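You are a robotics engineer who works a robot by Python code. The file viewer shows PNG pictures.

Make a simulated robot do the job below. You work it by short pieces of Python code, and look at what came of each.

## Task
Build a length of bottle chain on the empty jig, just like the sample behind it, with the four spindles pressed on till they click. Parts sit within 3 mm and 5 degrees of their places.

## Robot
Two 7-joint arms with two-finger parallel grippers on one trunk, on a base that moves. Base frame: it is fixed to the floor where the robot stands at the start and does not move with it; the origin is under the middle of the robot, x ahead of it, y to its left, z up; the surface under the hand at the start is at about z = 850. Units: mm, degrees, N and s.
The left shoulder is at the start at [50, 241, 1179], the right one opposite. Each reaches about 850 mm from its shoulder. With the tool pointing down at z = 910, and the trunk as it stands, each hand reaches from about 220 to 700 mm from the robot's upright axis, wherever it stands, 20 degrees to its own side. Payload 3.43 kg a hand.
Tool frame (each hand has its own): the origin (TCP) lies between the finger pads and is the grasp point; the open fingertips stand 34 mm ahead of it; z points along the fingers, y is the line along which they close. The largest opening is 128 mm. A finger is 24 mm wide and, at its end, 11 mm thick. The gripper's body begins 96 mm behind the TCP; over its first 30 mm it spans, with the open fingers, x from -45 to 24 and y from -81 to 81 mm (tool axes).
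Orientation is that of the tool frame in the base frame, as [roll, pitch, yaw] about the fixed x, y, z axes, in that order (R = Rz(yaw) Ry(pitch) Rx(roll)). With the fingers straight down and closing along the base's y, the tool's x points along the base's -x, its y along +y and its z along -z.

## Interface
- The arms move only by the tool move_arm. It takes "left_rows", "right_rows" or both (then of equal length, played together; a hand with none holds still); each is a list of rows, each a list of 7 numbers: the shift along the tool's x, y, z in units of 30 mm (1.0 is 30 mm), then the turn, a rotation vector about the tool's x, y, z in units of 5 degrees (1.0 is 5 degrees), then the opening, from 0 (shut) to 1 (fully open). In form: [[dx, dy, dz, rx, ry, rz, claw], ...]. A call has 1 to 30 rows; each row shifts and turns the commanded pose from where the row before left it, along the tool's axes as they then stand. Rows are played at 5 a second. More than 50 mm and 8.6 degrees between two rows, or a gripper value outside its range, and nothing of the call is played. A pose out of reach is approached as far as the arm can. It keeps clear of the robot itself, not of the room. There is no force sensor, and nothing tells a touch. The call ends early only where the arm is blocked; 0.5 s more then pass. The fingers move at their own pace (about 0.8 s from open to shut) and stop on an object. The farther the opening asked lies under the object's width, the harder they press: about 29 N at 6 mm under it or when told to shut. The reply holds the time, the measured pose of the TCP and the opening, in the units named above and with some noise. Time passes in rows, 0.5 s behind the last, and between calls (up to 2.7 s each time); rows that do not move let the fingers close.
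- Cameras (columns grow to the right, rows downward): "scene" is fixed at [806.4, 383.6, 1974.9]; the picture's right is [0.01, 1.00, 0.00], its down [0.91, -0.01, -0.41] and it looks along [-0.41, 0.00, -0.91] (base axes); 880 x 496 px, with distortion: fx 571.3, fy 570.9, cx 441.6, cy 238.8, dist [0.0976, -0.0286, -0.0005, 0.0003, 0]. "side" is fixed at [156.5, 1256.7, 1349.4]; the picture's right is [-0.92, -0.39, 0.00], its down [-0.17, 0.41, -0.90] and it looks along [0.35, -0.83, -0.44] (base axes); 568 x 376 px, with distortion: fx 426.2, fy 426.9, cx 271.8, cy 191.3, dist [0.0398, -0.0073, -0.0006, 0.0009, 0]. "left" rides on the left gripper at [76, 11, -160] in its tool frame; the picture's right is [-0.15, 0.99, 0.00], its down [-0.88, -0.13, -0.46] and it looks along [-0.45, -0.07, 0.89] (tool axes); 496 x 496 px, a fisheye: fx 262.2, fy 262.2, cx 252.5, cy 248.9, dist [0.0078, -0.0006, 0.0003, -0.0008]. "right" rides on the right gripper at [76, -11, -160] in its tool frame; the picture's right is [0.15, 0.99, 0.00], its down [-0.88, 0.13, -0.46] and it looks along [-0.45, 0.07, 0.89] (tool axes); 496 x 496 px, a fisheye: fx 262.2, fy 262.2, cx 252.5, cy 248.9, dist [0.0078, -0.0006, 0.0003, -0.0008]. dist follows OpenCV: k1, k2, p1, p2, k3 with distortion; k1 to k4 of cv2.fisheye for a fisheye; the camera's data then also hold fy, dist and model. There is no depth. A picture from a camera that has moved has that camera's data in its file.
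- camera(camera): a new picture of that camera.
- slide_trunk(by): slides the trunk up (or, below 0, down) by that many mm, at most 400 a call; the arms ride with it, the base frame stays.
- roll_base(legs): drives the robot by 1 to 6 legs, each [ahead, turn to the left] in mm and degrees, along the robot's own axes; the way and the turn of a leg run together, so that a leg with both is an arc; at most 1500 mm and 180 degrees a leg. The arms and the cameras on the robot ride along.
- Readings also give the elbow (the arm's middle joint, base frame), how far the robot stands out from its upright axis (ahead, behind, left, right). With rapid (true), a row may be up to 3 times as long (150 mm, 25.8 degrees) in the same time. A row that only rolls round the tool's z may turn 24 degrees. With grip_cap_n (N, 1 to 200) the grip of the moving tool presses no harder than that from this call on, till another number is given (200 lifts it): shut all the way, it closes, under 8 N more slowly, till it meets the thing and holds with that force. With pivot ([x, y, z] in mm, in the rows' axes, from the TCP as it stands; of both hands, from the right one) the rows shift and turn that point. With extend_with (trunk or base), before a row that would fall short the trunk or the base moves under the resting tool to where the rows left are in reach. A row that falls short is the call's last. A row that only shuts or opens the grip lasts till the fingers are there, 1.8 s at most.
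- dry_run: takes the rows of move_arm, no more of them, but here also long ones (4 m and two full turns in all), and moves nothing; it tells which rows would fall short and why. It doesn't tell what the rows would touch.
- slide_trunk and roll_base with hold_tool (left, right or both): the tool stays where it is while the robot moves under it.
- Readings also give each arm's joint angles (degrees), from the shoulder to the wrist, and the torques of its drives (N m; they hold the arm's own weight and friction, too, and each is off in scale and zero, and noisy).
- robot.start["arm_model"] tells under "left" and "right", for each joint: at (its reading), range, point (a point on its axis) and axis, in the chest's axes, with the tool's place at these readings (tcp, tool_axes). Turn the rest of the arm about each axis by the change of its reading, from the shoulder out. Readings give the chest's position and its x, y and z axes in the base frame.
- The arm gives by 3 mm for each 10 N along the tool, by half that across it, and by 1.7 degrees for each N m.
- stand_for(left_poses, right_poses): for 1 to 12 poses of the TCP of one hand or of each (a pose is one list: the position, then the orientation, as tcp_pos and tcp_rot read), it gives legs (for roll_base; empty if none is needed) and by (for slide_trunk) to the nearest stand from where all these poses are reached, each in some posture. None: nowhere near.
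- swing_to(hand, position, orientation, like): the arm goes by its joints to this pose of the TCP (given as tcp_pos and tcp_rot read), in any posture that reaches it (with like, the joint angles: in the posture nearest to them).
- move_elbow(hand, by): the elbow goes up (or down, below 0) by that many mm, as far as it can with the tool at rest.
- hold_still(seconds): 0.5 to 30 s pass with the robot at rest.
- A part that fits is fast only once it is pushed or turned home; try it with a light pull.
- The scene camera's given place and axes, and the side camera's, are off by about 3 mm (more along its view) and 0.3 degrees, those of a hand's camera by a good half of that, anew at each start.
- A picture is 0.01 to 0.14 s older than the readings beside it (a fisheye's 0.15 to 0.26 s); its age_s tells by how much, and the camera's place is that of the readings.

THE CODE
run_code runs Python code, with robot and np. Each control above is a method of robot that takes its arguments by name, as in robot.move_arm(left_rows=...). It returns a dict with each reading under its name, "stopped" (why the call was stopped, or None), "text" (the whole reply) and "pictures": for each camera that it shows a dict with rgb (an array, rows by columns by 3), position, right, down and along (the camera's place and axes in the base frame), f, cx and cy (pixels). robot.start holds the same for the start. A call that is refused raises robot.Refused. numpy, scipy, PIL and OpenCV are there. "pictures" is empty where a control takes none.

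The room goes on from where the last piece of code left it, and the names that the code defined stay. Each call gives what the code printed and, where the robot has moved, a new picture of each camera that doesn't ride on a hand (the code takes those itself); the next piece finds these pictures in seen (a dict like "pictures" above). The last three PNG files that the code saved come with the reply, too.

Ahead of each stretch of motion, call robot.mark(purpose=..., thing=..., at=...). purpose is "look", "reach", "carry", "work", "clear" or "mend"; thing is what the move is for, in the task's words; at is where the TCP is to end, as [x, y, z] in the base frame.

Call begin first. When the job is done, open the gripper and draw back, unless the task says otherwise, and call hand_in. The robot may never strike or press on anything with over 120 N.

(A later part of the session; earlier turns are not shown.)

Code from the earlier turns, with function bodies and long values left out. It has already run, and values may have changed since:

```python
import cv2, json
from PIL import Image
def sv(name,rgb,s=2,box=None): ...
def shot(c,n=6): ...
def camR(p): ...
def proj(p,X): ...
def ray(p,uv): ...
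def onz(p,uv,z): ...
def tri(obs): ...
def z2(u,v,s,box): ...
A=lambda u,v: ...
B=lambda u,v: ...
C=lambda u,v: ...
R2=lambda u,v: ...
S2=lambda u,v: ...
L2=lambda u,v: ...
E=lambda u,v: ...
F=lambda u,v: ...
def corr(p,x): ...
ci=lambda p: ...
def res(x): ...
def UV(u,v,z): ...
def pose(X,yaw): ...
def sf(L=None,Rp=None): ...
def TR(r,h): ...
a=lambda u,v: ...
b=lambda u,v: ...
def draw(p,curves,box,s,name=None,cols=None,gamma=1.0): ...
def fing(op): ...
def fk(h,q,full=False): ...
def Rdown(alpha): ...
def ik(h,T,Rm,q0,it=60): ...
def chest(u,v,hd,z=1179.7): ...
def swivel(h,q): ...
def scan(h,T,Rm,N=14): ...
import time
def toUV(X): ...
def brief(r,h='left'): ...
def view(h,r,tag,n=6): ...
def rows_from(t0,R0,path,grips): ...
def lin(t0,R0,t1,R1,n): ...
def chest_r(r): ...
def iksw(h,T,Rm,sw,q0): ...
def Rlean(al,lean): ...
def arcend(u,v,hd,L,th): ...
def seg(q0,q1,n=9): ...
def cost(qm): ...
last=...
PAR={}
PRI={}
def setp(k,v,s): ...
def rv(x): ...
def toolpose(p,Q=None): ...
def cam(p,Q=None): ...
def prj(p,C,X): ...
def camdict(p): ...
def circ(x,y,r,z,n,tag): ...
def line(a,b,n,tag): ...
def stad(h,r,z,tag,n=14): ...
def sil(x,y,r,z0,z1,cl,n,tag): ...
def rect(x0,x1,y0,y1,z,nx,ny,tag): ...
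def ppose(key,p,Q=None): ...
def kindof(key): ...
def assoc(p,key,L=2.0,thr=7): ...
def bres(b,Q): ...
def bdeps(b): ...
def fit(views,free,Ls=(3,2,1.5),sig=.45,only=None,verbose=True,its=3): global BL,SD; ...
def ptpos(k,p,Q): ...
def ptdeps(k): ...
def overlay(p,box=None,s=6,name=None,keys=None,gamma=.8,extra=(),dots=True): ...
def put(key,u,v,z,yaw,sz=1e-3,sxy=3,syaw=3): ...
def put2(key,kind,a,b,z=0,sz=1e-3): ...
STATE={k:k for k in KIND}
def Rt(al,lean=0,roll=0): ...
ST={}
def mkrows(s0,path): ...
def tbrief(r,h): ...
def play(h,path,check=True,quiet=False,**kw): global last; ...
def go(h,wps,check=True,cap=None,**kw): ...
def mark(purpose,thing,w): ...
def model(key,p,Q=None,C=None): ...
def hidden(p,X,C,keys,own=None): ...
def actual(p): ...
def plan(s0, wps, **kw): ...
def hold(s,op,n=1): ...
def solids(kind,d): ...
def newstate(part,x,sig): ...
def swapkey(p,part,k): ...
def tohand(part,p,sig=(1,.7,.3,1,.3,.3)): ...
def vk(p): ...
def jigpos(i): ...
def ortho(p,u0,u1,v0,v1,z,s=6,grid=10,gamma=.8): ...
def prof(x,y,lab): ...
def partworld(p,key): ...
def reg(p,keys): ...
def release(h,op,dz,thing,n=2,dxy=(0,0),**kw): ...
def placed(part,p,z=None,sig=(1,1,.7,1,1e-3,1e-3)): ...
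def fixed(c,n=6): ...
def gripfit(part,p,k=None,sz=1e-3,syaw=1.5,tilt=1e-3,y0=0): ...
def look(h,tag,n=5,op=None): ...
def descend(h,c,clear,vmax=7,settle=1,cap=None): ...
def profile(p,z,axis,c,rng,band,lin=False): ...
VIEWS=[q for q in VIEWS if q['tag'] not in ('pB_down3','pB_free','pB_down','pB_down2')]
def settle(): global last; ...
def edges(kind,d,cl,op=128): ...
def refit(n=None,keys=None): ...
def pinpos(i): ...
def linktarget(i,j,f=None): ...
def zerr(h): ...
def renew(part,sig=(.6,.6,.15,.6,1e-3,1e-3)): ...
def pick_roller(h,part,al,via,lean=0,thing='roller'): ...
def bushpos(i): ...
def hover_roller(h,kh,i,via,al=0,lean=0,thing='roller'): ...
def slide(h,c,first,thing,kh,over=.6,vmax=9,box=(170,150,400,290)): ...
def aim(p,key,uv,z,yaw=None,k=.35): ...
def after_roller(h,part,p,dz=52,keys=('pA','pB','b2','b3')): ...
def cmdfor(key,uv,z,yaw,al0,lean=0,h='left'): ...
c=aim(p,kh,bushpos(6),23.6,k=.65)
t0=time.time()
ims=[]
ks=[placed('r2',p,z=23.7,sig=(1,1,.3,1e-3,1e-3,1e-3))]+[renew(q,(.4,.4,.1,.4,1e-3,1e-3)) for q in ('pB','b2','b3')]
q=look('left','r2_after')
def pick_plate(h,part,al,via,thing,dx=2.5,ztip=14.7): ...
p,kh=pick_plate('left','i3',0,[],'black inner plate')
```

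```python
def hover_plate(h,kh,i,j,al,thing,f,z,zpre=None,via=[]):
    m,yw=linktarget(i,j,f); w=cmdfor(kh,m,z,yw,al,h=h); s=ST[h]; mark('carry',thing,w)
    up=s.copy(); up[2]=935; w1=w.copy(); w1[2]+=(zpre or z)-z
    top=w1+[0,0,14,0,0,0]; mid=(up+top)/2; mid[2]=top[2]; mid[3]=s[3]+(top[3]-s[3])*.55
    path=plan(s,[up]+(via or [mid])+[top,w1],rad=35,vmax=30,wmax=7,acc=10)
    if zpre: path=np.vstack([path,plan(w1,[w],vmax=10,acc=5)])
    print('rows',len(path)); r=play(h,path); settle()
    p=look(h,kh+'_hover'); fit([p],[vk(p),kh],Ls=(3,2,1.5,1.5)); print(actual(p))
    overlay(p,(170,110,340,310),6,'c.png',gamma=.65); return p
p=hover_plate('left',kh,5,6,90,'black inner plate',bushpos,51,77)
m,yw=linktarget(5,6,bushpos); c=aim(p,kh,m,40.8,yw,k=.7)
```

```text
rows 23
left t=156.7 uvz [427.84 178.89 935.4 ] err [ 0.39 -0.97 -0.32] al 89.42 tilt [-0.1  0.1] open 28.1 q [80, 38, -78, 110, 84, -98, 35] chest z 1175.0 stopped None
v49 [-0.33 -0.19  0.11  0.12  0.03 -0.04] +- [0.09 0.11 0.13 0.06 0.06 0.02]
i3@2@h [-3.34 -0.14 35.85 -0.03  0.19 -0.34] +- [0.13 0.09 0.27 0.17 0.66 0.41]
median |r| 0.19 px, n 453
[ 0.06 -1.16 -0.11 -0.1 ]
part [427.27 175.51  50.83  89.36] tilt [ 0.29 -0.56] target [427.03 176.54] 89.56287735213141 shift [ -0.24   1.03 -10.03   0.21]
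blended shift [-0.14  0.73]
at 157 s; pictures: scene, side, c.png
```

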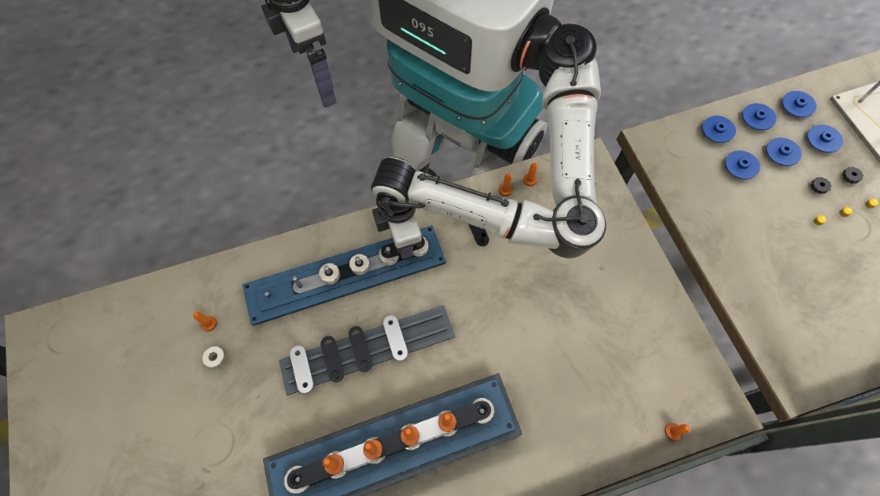

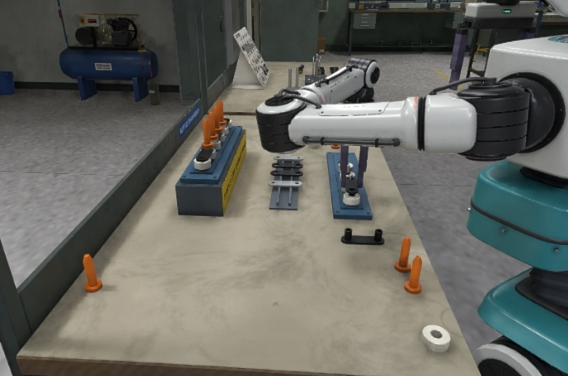

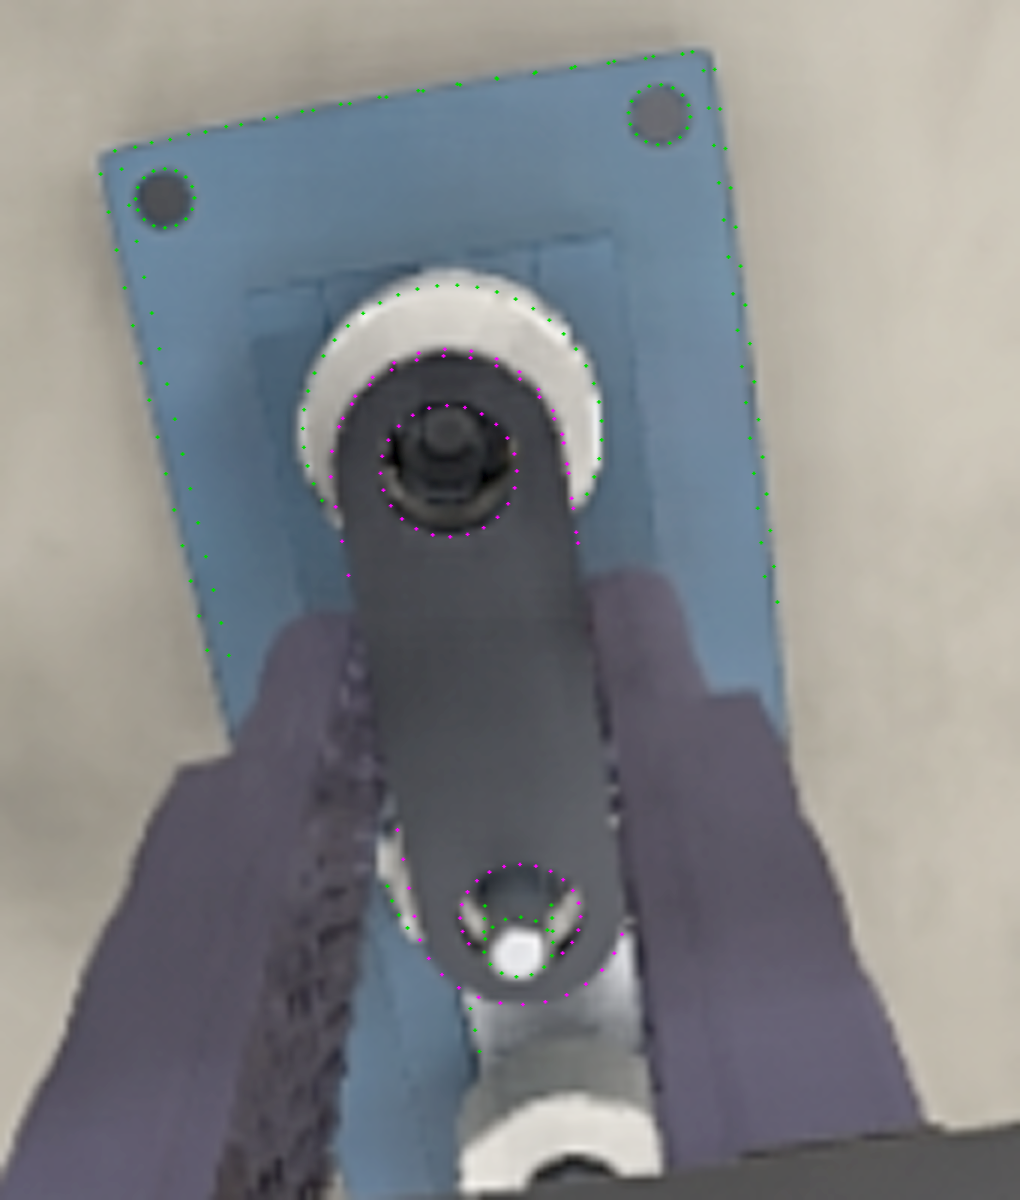

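```python
def seat_plate(h,c,kh,thing,zend,first):
    mark('carry',thing,c); s=ST[h]
    a=c.copy(); a[2]=s[2]-.7; b=c.copy(); b[2]=s[2]-first
    r=play(h,np.vstack([[a],plan(a,[b],vmax=3.5,acc=3.5)])); e=zerr(h)
    if e<1.6:
        c2=c.copy(); c2[2]-=.7; r=go(h,[c2],vmax=8,acc=5)
    settle()
    p=look(h,kh+'_down'); k2=newstate(kh.split('@')[0],PAR[kh],[1,.5,1,.7,1.5,1.5]); del PAR[k2],PRI[k2]; k2+='@h'; setp(k2,PAR[kh],[1,.5,1,.7,1.5,2.5]); swapkey(p,kh.split('@')[0],k2); STATE[kh.split('@')[0]]=k2
    fit([p],[vk(p),k2],Ls=(3,2,1.5,1.5)); print('first zerr',e,partworld(p,k2),'want z',zend,actual(p)); overlay(p,(170,110,340,310),6,'c.png',gamma=.65,dots=False); return p,k2
p,kh=seat_plate('left',c,kh,'black inner plate',40.8,7.5)
```

```text
left t=158.7 uvz [428.63 180.   928.9 ] err [ 1.32 -0.6   0.68] al 89.42 tilt [-0.1  0.2] open 28.1 q [79, 38, -78, 110, 83, -98, 35] chest z 1175.0 stopped None
left t=159.2 uvz [428.63 179.68 926.3 ] err [ 1.32 -0.91  1.31] al 89.42 tilt [-0.1  0.1] open 28.1 q [78, 38, -78, 110, 83, -97, 35] chest z 1175.0 stopped None
v50 [-1.06 -0.11 -0.01  0.11  0.1  -0.01] +- [0.08 0.09 0.12 0.05 0.06 0.02]
i3@3@h [-3.3  -0.14 36.24  0.06  0.11  0.02] +- [0.21 0.11 0.67 0.15 1.15 0.82]
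median |r| 0.20 px, n 479
first zerr 0.6849225140969111 (array([427.31, 176.42,  41.12,  89.49]), array([ 0.25, -0.21])) want z 40.8 [ 0.26 -1.02  1.3  -0.26]
at 160 s; pictures: scene, side, c.png
```

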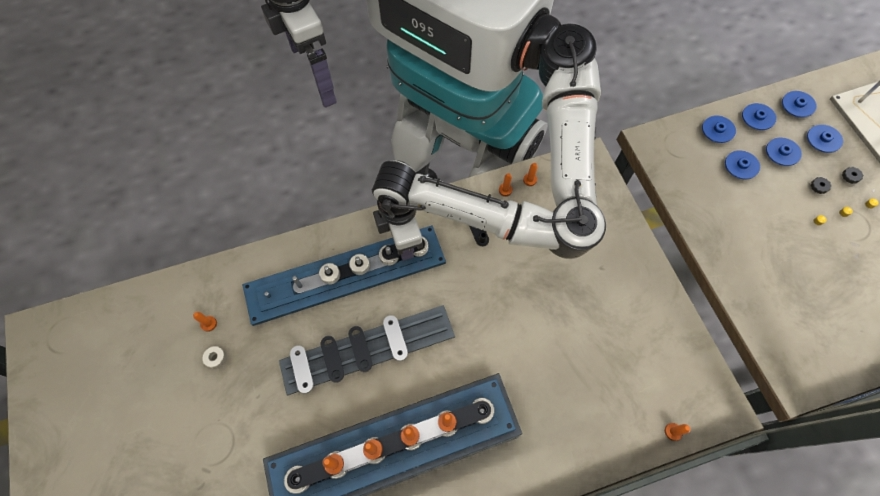

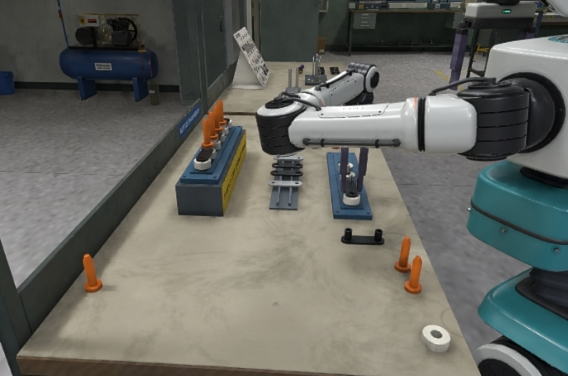

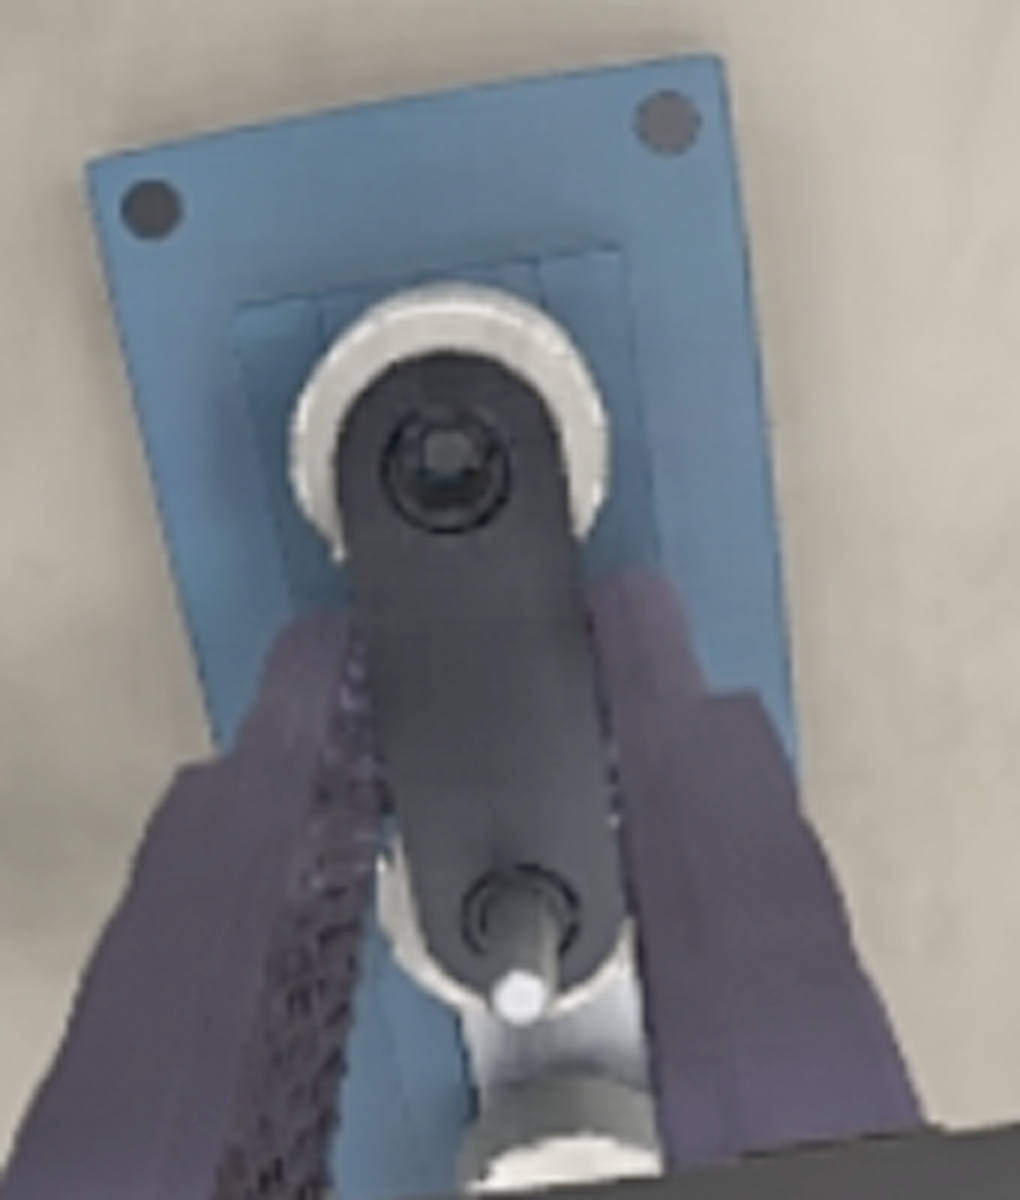

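```python
def after_plate(h,part,p,z,thing,dz=38,keys=()):
    ks=[placed(part,p,z=z,sig=(1,1,.5,1,.7,.7))]+[renew(q,(.4,.4,.1,.4,1e-3,1e-3)) for q in keys]
    r=release(h,42,dz,thing)
    q=look(h,part+'_after'); fit([q],[vk(q)]+ks,Ls=(3,2,1.5)); overlay(q,(170,90,340,310),5,'a.png',gamma=.65); return q
p=after_plate('left','i3',p,41,'black inner plate')
p,kh=pick_plate('left','i2',0,[],'black inner plate',ztip=15.8)
if 26.5<last['left_opening']<30:
    p=hover_plate('left',kh,3,4,90,'black inner plate',bushpos,51,77)
    m,yw=linktarget(3,4,bushpos); c=aim(p,kh,m,40.9,yw,k=.7)
```

```text
left t=161.7 uvz [428.03 179.46 964.6 ] err [ 0.72 -1.13  1.61] al 89.42 tilt [-0.1  0.1] open 42.2 q [82, 37, -76, 110, 87, -101, 35] chest z 1175.0 stopped None
v51 [ 0.    1.03 -3.07  0.1   0.06  0.02] +- [0.1  0.13 0.12 0.06 0.06 0.02]
i3@4 [427.19 176.36  40.93  89.5   -0.    -0.  ] +- [0.1  0.18 0.42 0.18 0.53 0.68]
median |r| 0.20 px, n 622
rows 20
left t=166.7 uvz [594.47  34.52 899.6 ] err [ 0.45 -0.84  0.88] al 0.02 tilt [0.1 0.1] open 28.1 q [82, 14, -80, 40, 79, -90, -101] chest z 1178.2 stopped None
median |r| 0.10 px, n 203
v52 [-0.19 -0.11  0.78  0.01  0.03  0.02] +- [0.08 0.09 0.09 0.07 0.08 0.03]
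i2@1 [591.37  34.5   15.5   -0.01   0.05  -0.35] +- [0.14 0.11 0.27 0.16 0.48 0.35]
median |r| 0.10 px, n 256
actual-cmd [ 0.26 -0.95  1.66 -0.13]
fingertips over the table 17.456300678594175
in hand i2@2@h [-2.94 -0.02 35.95  0.01 -0.08 -0.3 ]
rows 23
left t=171.6 uvz [428.82  53.47 935.7 ] err [ 1.09  0.24 -0.17] al 88.92 tilt [-0.1 -0.1] open 28.0 q [83, 17, -79, 77, 82, -97, 22] chest z 1172.3 stopped None
v53 [-0.6  -0.17  0.69 -0.    0.08  0.01] +- [0.07 0.07 0.13 0.05 0.04 0.02]
i2@2@h [-2.97 -0.06 36.03 -0.08 -0.04 -0.43] +- [0.13 0.09 0.27 0.16 0.66 0.39]
median |r| 0.20 px, n 572
[ 0.3   0.13  0.52 -0.4 ]
part [427.8   50.28  51.45  88.88] tilt [ 0.15 -0.25] target [427.37  50.14] 89.37604417469369 shift [ -0.45  -0.14 -10.55   0.49]
blended shift [-0.27 -0.05]
at 172 s; pictures: scene, side, a.png, b.png, c.png
```

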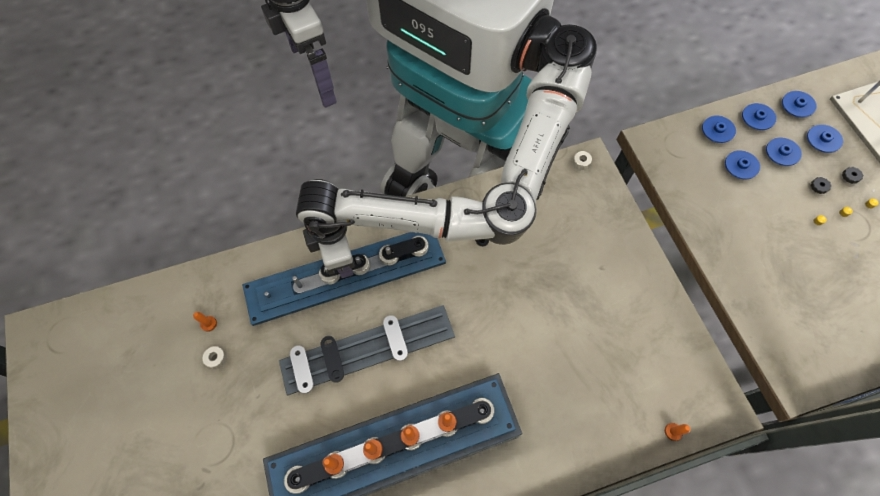

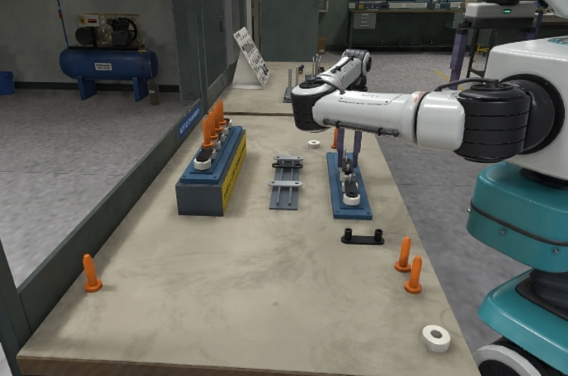

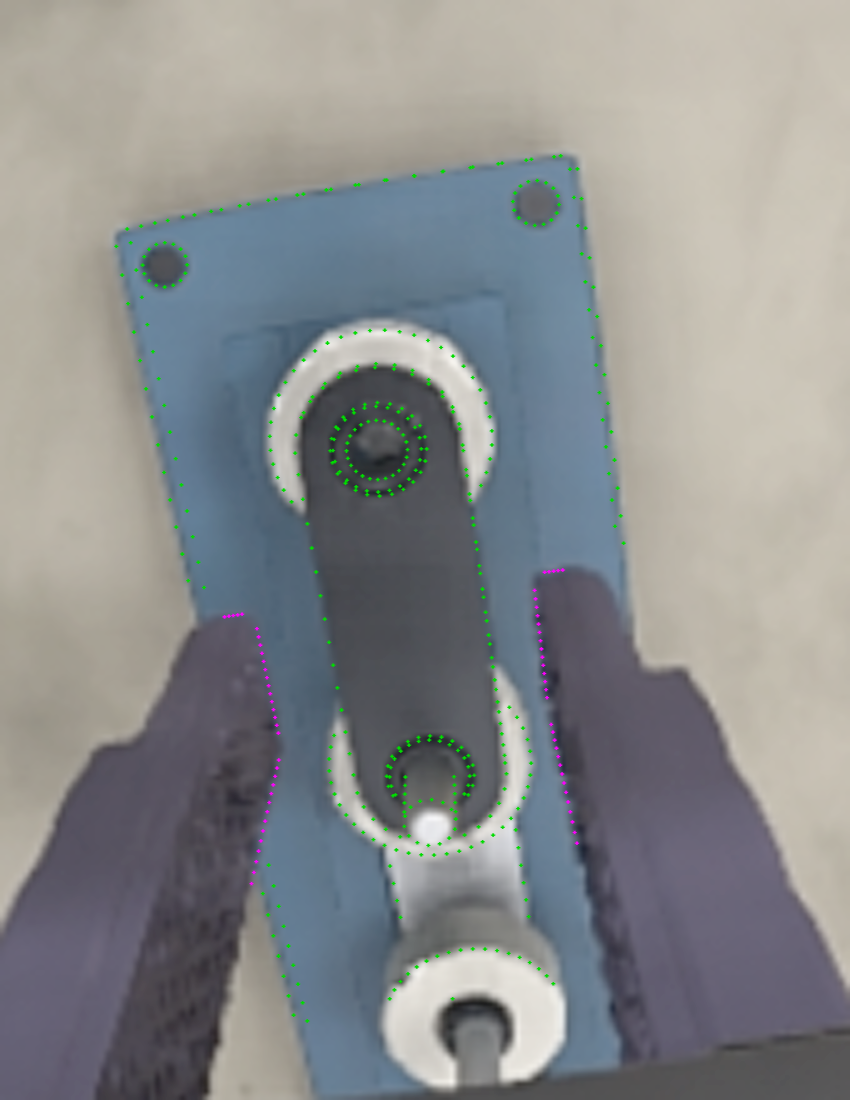

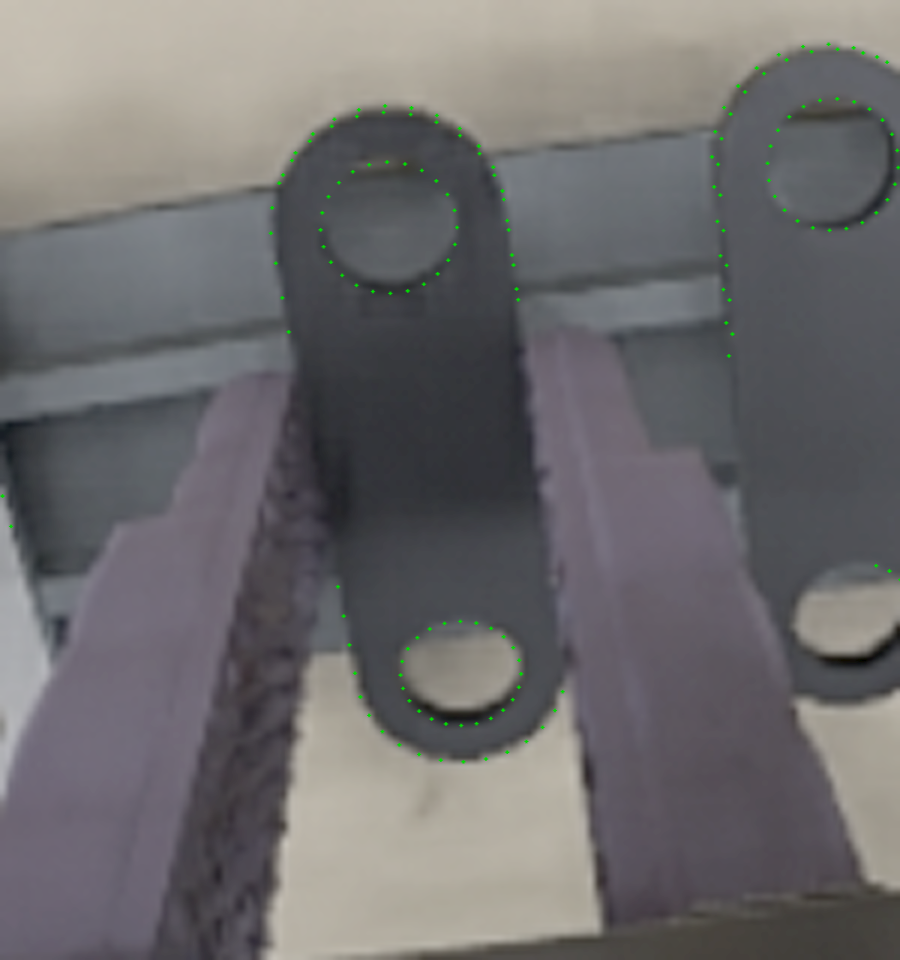

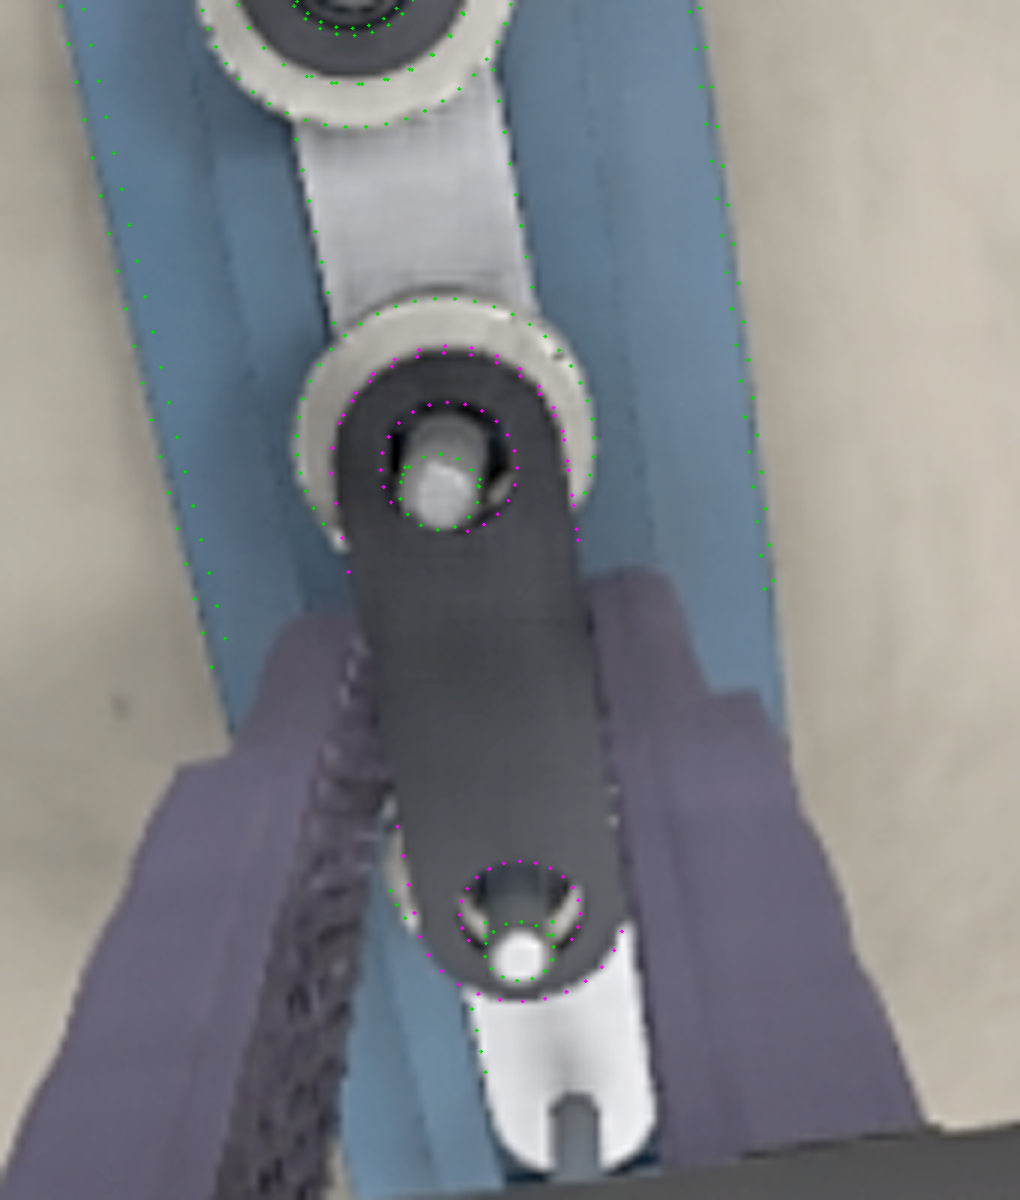

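```python
c=aim(p,kh,m,40.9,yw,k=.9)
p,kh=seat_plate('left',c,kh,'black inner plate',40.9,8)
```

```text
part [427.8   50.28  51.45  88.88] tilt [ 0.15 -0.25] target [427.37  50.14] 89.37604417469369 shift [ -0.45  -0.14 -10.55   0.49]
blended shift [-0.39 -0.11]
left t=173.4 uvz [426.94  52.   928.6 ] err [-0.39 -1.13  0.73] al 89.82 tilt [-0.  -0.1] open 28.0 q [82, 17, -80, 77, 81, -96, 23] chest z 1172.2 stopped None
left t=174.0 uvz [427.93  53.03 926.8 ] err [ 0.59 -0.09  2.18] al 89.82 tilt [-0.  0.] open 28.0 q [82, 17, -80, 77, 81, -96, 23] chest z 1172.3 stopped None
v54 [-0.8  -0.58 -0.44 -0.02  0.13  0.01] +- [0.05 0.07 0.13 0.06 0.04 0.02]
i2@3@h [-3.05 -0.07 36.35 -0.06  0.05 -0.57] +- [0.22 0.11 0.7  0.18 1.31 0.79]
median |r| 0.20 px, n 544
first zerr 0.7268570293504126 (array([426.98,  49.35,  41.  ,  89.76]), array([ 0.15, -0.48])) want z 40.9 [-0.21 -0.66  1.64 -0.03]
at 175 s; pictures: scene, side, c.png
```

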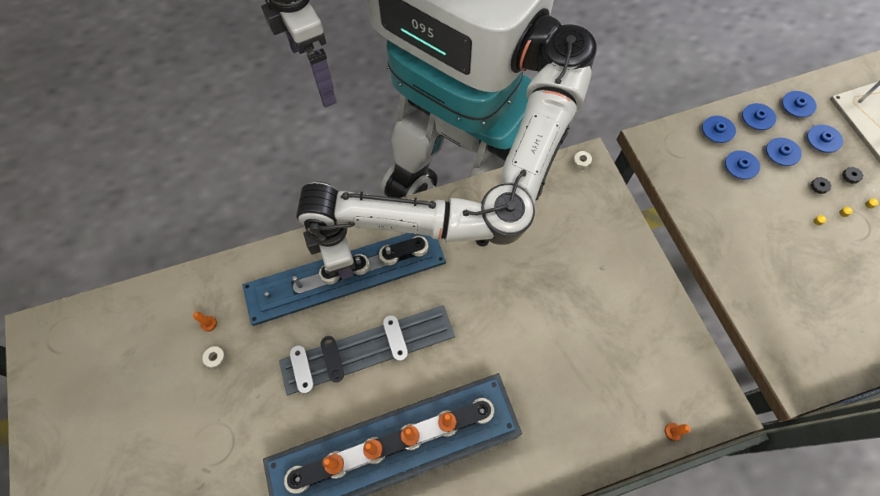

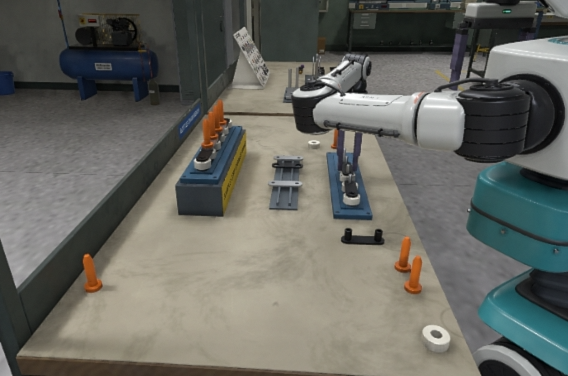

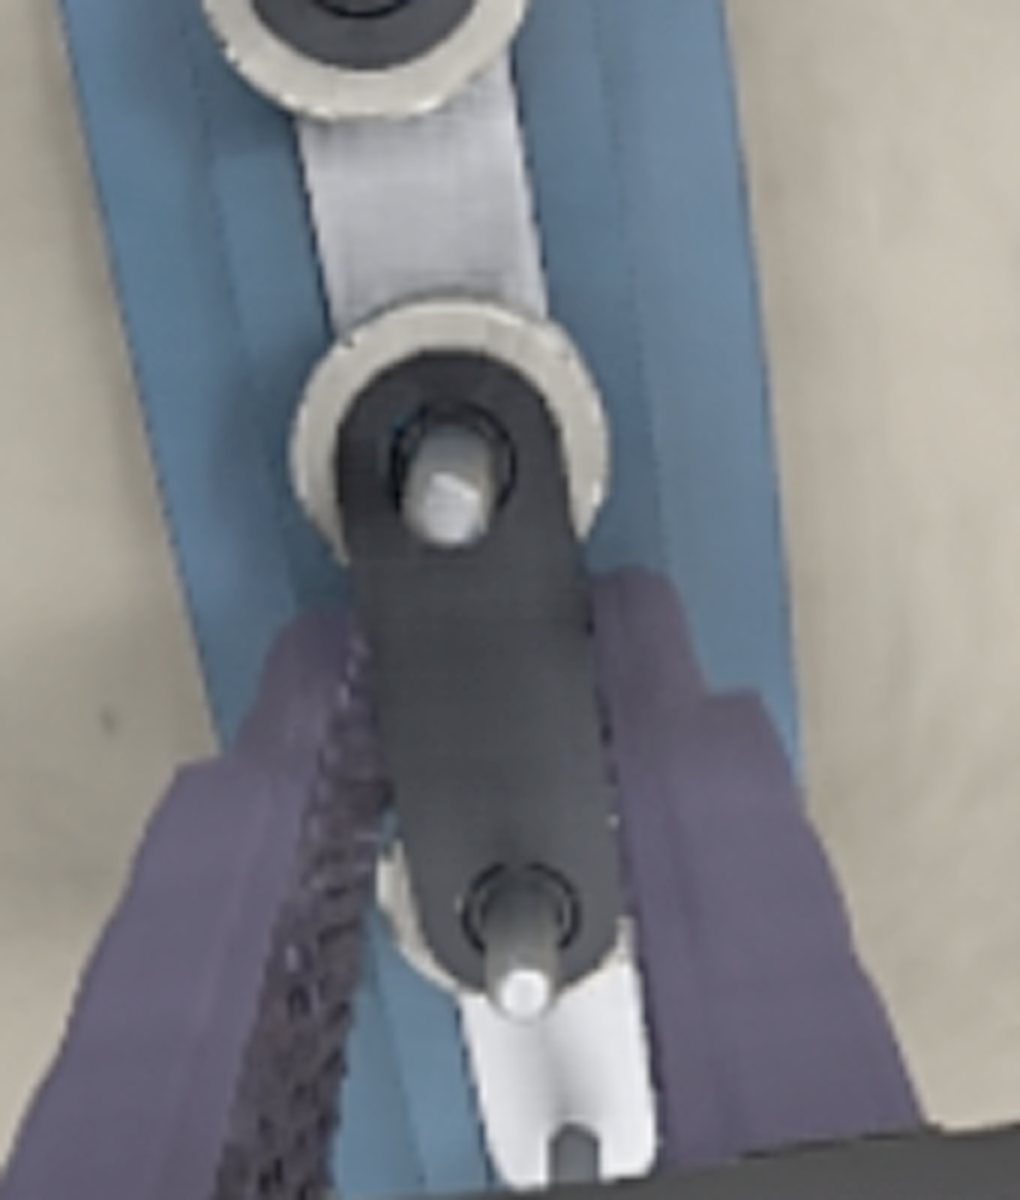

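```python
p=after_plate('left','i2',p,41,'black inner plate',keys=('pA','pB','b2'))
p,kh=pick_plate('left','o2',0,[],'silver outer plate',ztip=16.0)
if 26.5<last['left_opening']<30:
    p=hover_plate('left',kh,4,5,90,'silver outer plate',pinpos,72.8)
    kB=STATE['pB']; fit([p,VIEWS[-3]],[vk(p),vk(VIEWS[-3]),kh,kB],Ls=(1.5,1.5))
    m,yw=linktarget(4,5); c=aim(p,kh,m,46.8,yw,k=.8)
```

```text
left t=176.5 uvz [427.67  51.96 964.7 ] err [ 0.34 -1.16  2.08] al 89.92 tilt [-0.  0.] open 41.7 q [85, 16, -78, 76, 83, -100, 23] chest z 1172.2 stopped None
v55 [-0.37  0.4  -2.74  0.01  0.13 -0.07] +- [0.09 0.1  0.13 0.05 0.05 0.02]
i2@4 [426.85  49.35  40.81  89.72   0.06   0.04] +- [0.11 0.17 0.42 0.18 0.51 0.68]
pA@8 [427.09 -13.1   14.22  90.38   0.     0.  ] +- [0.11 0.23 0.1  0.19 0.   0.  ]
pB@14 [427.25 113.28  14.14  90.8    0.     0.  ] +- [0.09 0.17 0.1  0.19 0.   0.  ]
b2@9 [427.21  50.12  18.98 -90.88   0.     0.  ] +- [0.25 0.37 0.1  0.32 0.   0.  ]
median |r| 0.21 px, n 757
rows 20
left t=181.8 uvz [594.84 105.54 900.1 ] err [-0.85 -0.5   1.18] al -0.08 tilt [ 0.2 -0. ] open 28.1 q [81, 32, -81, 68, 81, -90, -91] chest z 1176.5 stopped None
median |r| 0.10 px, n 173
v56 [ 1.24 -0.05  0.12  0.02  0.01  0.08] +- [0.22 0.16 0.3  0.07 0.08 0.07]
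o2@1 [593.   105.59  15.94   0.1   -0.01   0.17] +- [0.24 0.19 0.27 0.14 0.49 0.34]
median |r| 0.10 px, n 252
actual-cmd [ 0.39 -0.55  1.3  -0.06]
fingertips over the table 17.30393892586642
in hand o2@2@h [-3.16 -0.1  35.36  0.1  -0.01  0.3 ]
rows 18
left t=185.8 uvz [426.81 117.17 955.9 ] err [-0.8   0.58 -1.18] al 90.52 tilt [-0.3  0.1] open 28.1 q [82, 27, -77, 95, 84, -100, 31] chest z 1175.8 stopped None
v57 [ 0.77 -0.36 -0.11  0.07  0.05 -0.01] +- [0.13 0.14 0.3  0.08 0.08 0.05]
o2@2@h [-3.16 -0.05 35.31  0.01  0.05  0.57] +- [0.12 0.07 0.27 0.11 0.65 0.31]
median |r| 0.20 px, n 319
[ 0.23  0.35 -1.09 -0.25]
v57 [ 0.78 -0.34 -0.12  0.07  0.06 -0.  ] +- [0.13 0.14 0.3  0.08 0.08 0.05]
v55 [-0.36  0.39 -2.73  0.01  0.14 -0.07] +- [0.08 0.09 0.12 0.05 0.04 0.02]
o2@2@h [-3.17 -0.05 35.31  0.01  0.05  0.56] +- [0.12 0.07 0.27 0.11 0.65 0.31]
pB@14 [427.26 113.29  14.14  90.78   0.     0.  ] +- [0.09 0.17 0.1  0.19 0.   0.  ]
median |r| 0.20 px, n 1073
part [427.65 113.91  71.74  90.48] tilt [0.32 0.37] target [427.26 113.29] 90.77926507703624 shift [ -0.41  -0.61 -24.94   0.3 ]
blended shift [-0.3  -0.51]
at 186 s; pictures: scene, side, a.png, b.png, c.png
```

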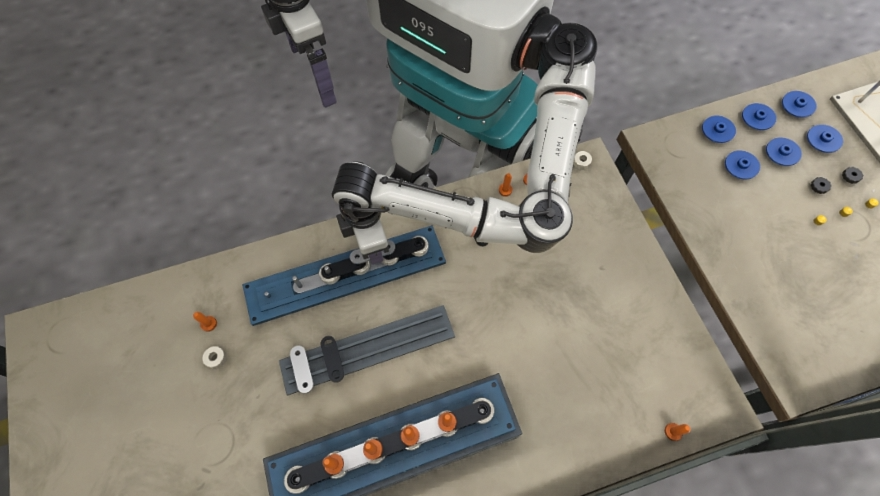

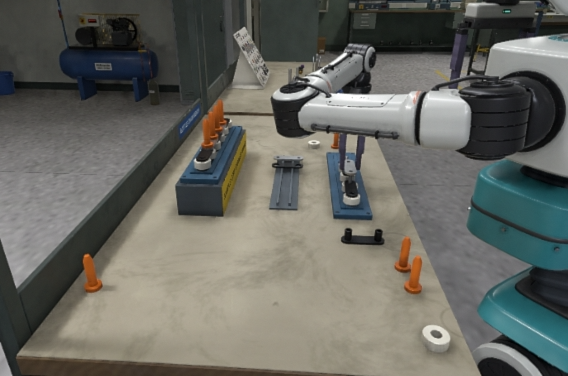

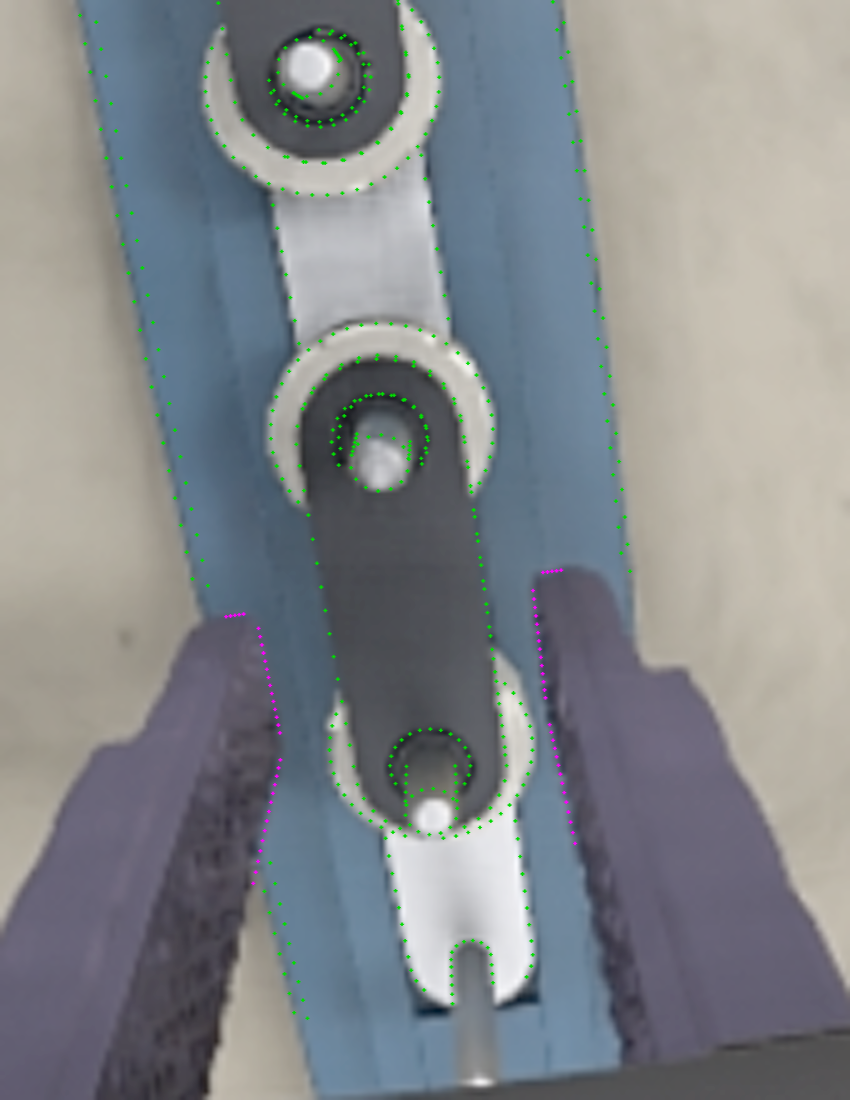

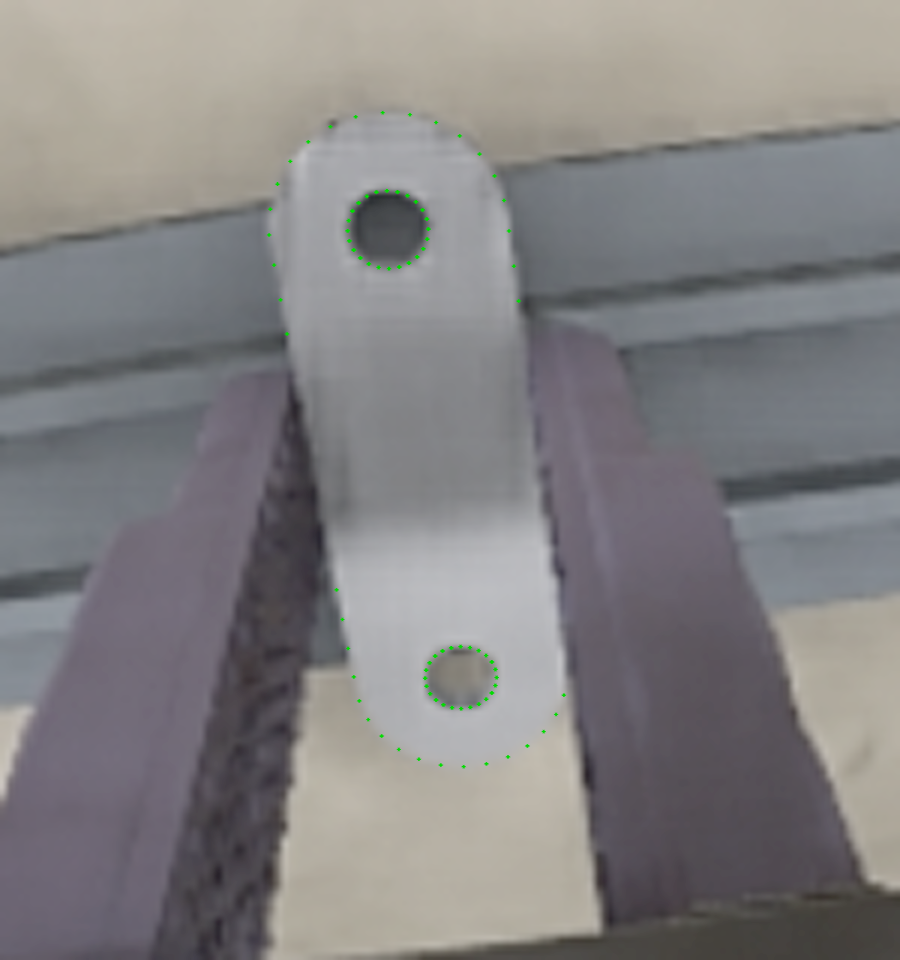

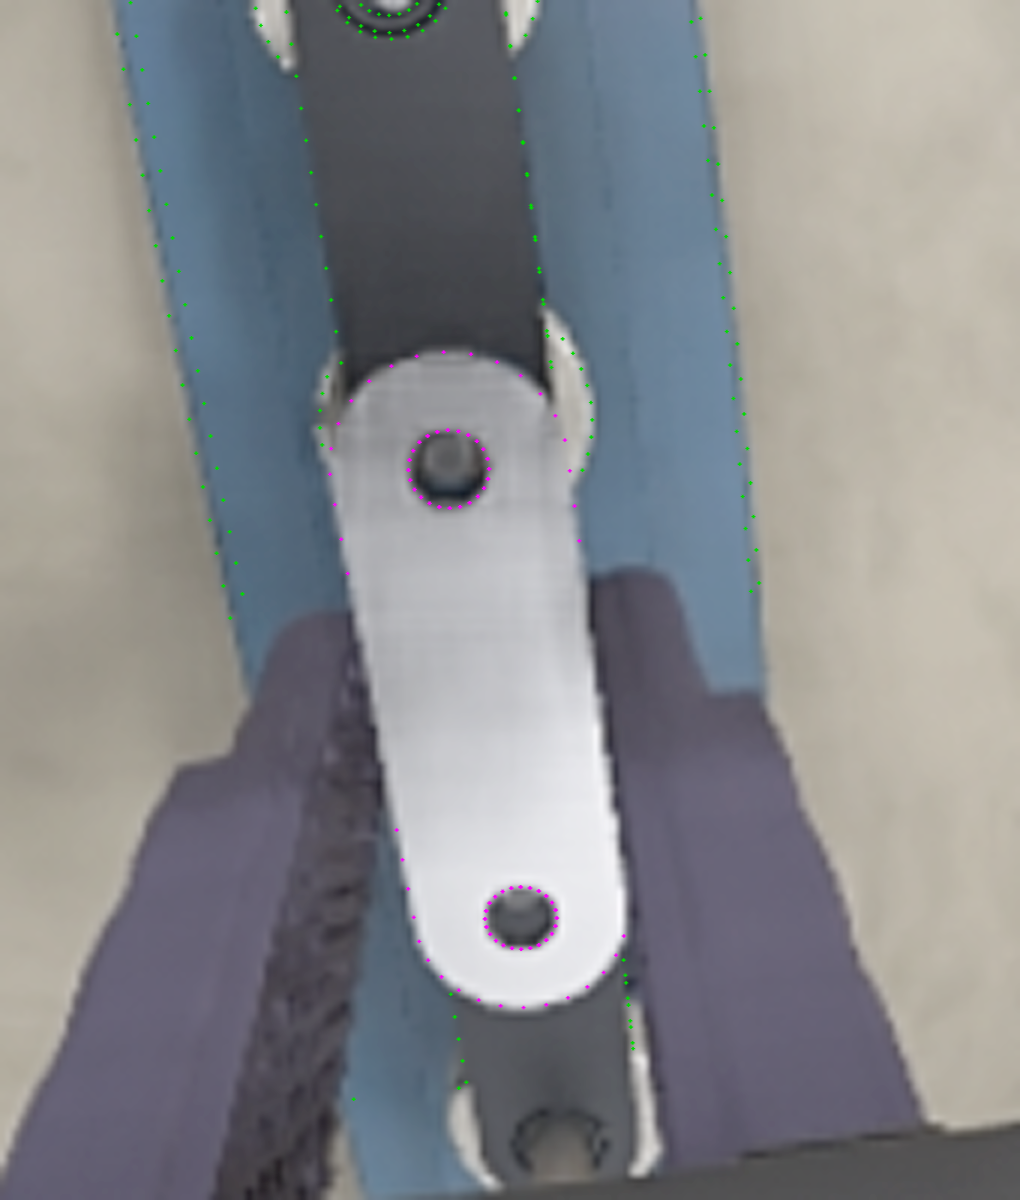

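```python
p,kh=seat_plate('left',c,kh,'silver outer plate',46.8,9)
```

```text
left t=187.5 uvz [428.04 116.12 950.2 ] err [0.73 0.04 2.12] al 90.82 tilt [0. 0.] open 28.1 q [82, 27, -77, 95, 83, -99, 31] chest z 1175.8 stopped None
v58 [-0.89 -0.41  0.17  0.11  0.1   0.1 ] +- [0.12 0.13 0.28 0.08 0.08 0.04]
o2@3@h [-3.23 -0.09 35.53  0.03  0.17  0.69] +- [0.24 0.11 0.64 0.12 1.18 0.57]
median |r| 0.20 px, n 322
first zerr 2.1194431180545052 (array([427.47, 112.82,  63.92,  90.93]), array([0.24, 0.61])) want z 46.8 [ 0.25 -0.08  0.29 -0.1 ]
at 188 s; pictures: scene, side, c.png
```

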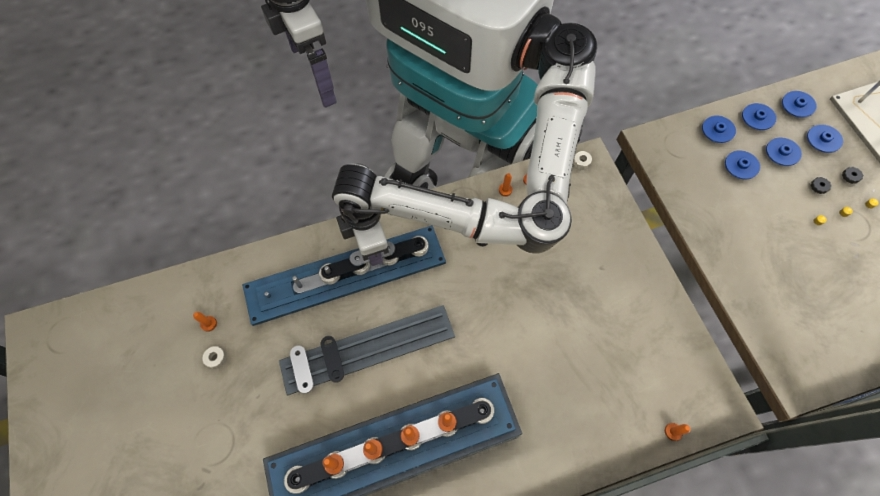

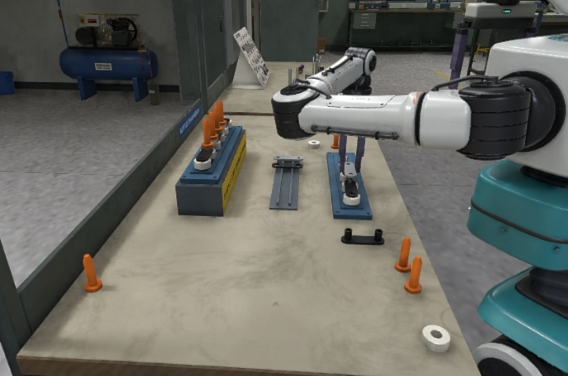

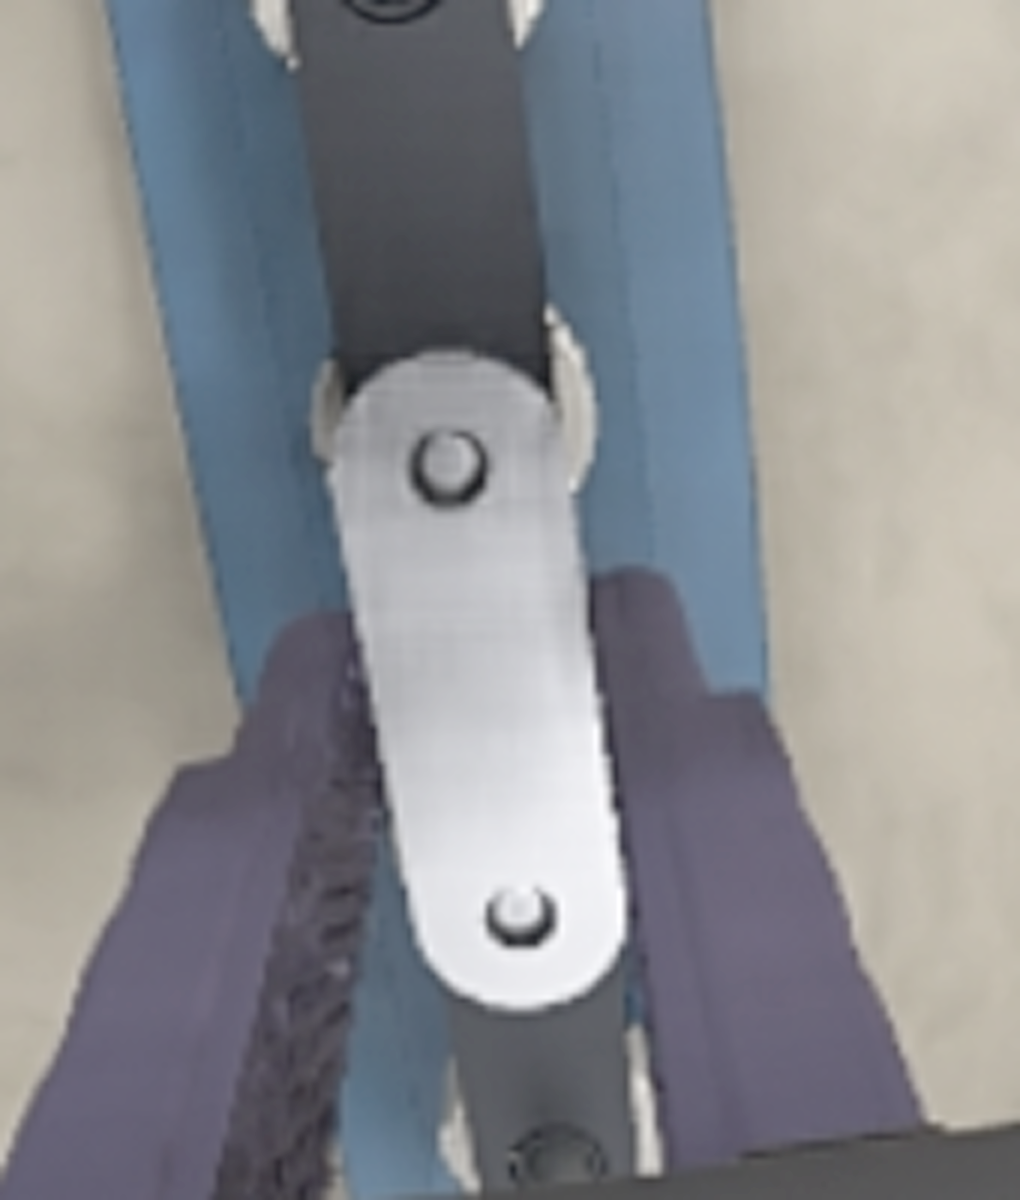

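```python
c=ST['left'].copy(); c[2]-=63.9-46.8+.5; c[0]-=.15; c[1]+=.2
mark('carry','silver outer plate',c)
r=go('left',[c],vmax=7,acc=5)
p=look('left','o2_down2'); fit([p],[vk(p),kh],Ls=(3,2,1.5,1.5)); VIEWS.pop(); print(partworld(p,kh),actual(p)); overlay(p,(170,110,340,310),5,'c.png',gamma=.65,dots=False)
s=ST['left'].copy(); s1=s+[0,0,36,0,0,0]
def spindle_pose(part,al,lean,ztip=9.3,op=36):
    x=PAR[STATE[part]]; ax=Rt(al,lean)[:,2]; zt=PAR['tz'][0]+ztip+34*np.cos(np.radians(lean))+12*abs(np.sin(np.radians(lean))); zc=PAR['tz'][0]+28
    g=np.r_[x[:2],zc]-ax*(zt-zc)/-ax[2]; return np.array([g[0],g[1],g[2],al,lean,op])
w=spindle_pose('s3',180,-8); print(w,Rt(180,-8)[:,2])
path=np.vstack([[s1],plan(s1,[[620,380,972,135,-3,36],[w[0]-8,w[1],975,180,-8,36],w],rad=50,vmax=40)]); print(len(path))
print(robot.dry_run(left_rows=mkrows(s,path))['text'])
```

```text
left t=189.5 uvz [428.58 116.47 931.3 ] err [1.42 0.19 0.82] al 90.82 tilt [0. 0.] open 28.1 q [80, 28, -79, 95, 82, -97, 31] chest z 1179.3 stopped None
v59 [-1.35 -0.17 -0.46  0.09  0.1   0.04] +- [0.08 0.1  0.21 0.08 0.07 0.04]
o2@3@h [-3.27 -0.03 35.36 -0.02  0.06  0.71] +- [0.25 0.13 0.76 0.2  1.34 0.73]
median |r| 0.21 px, n 308
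(array([427.2 , 113.08,  46.56,  90.86]), array([0.13, 0.62])) [ 0.07  0.02  0.36 -0.12]
[918.31 539.83 893.56 180.    -8.    36.  ] [ 0.14  0.   -0.99]
22
every row is in reach
at 189 s; pictures: scene, side, c.png
```

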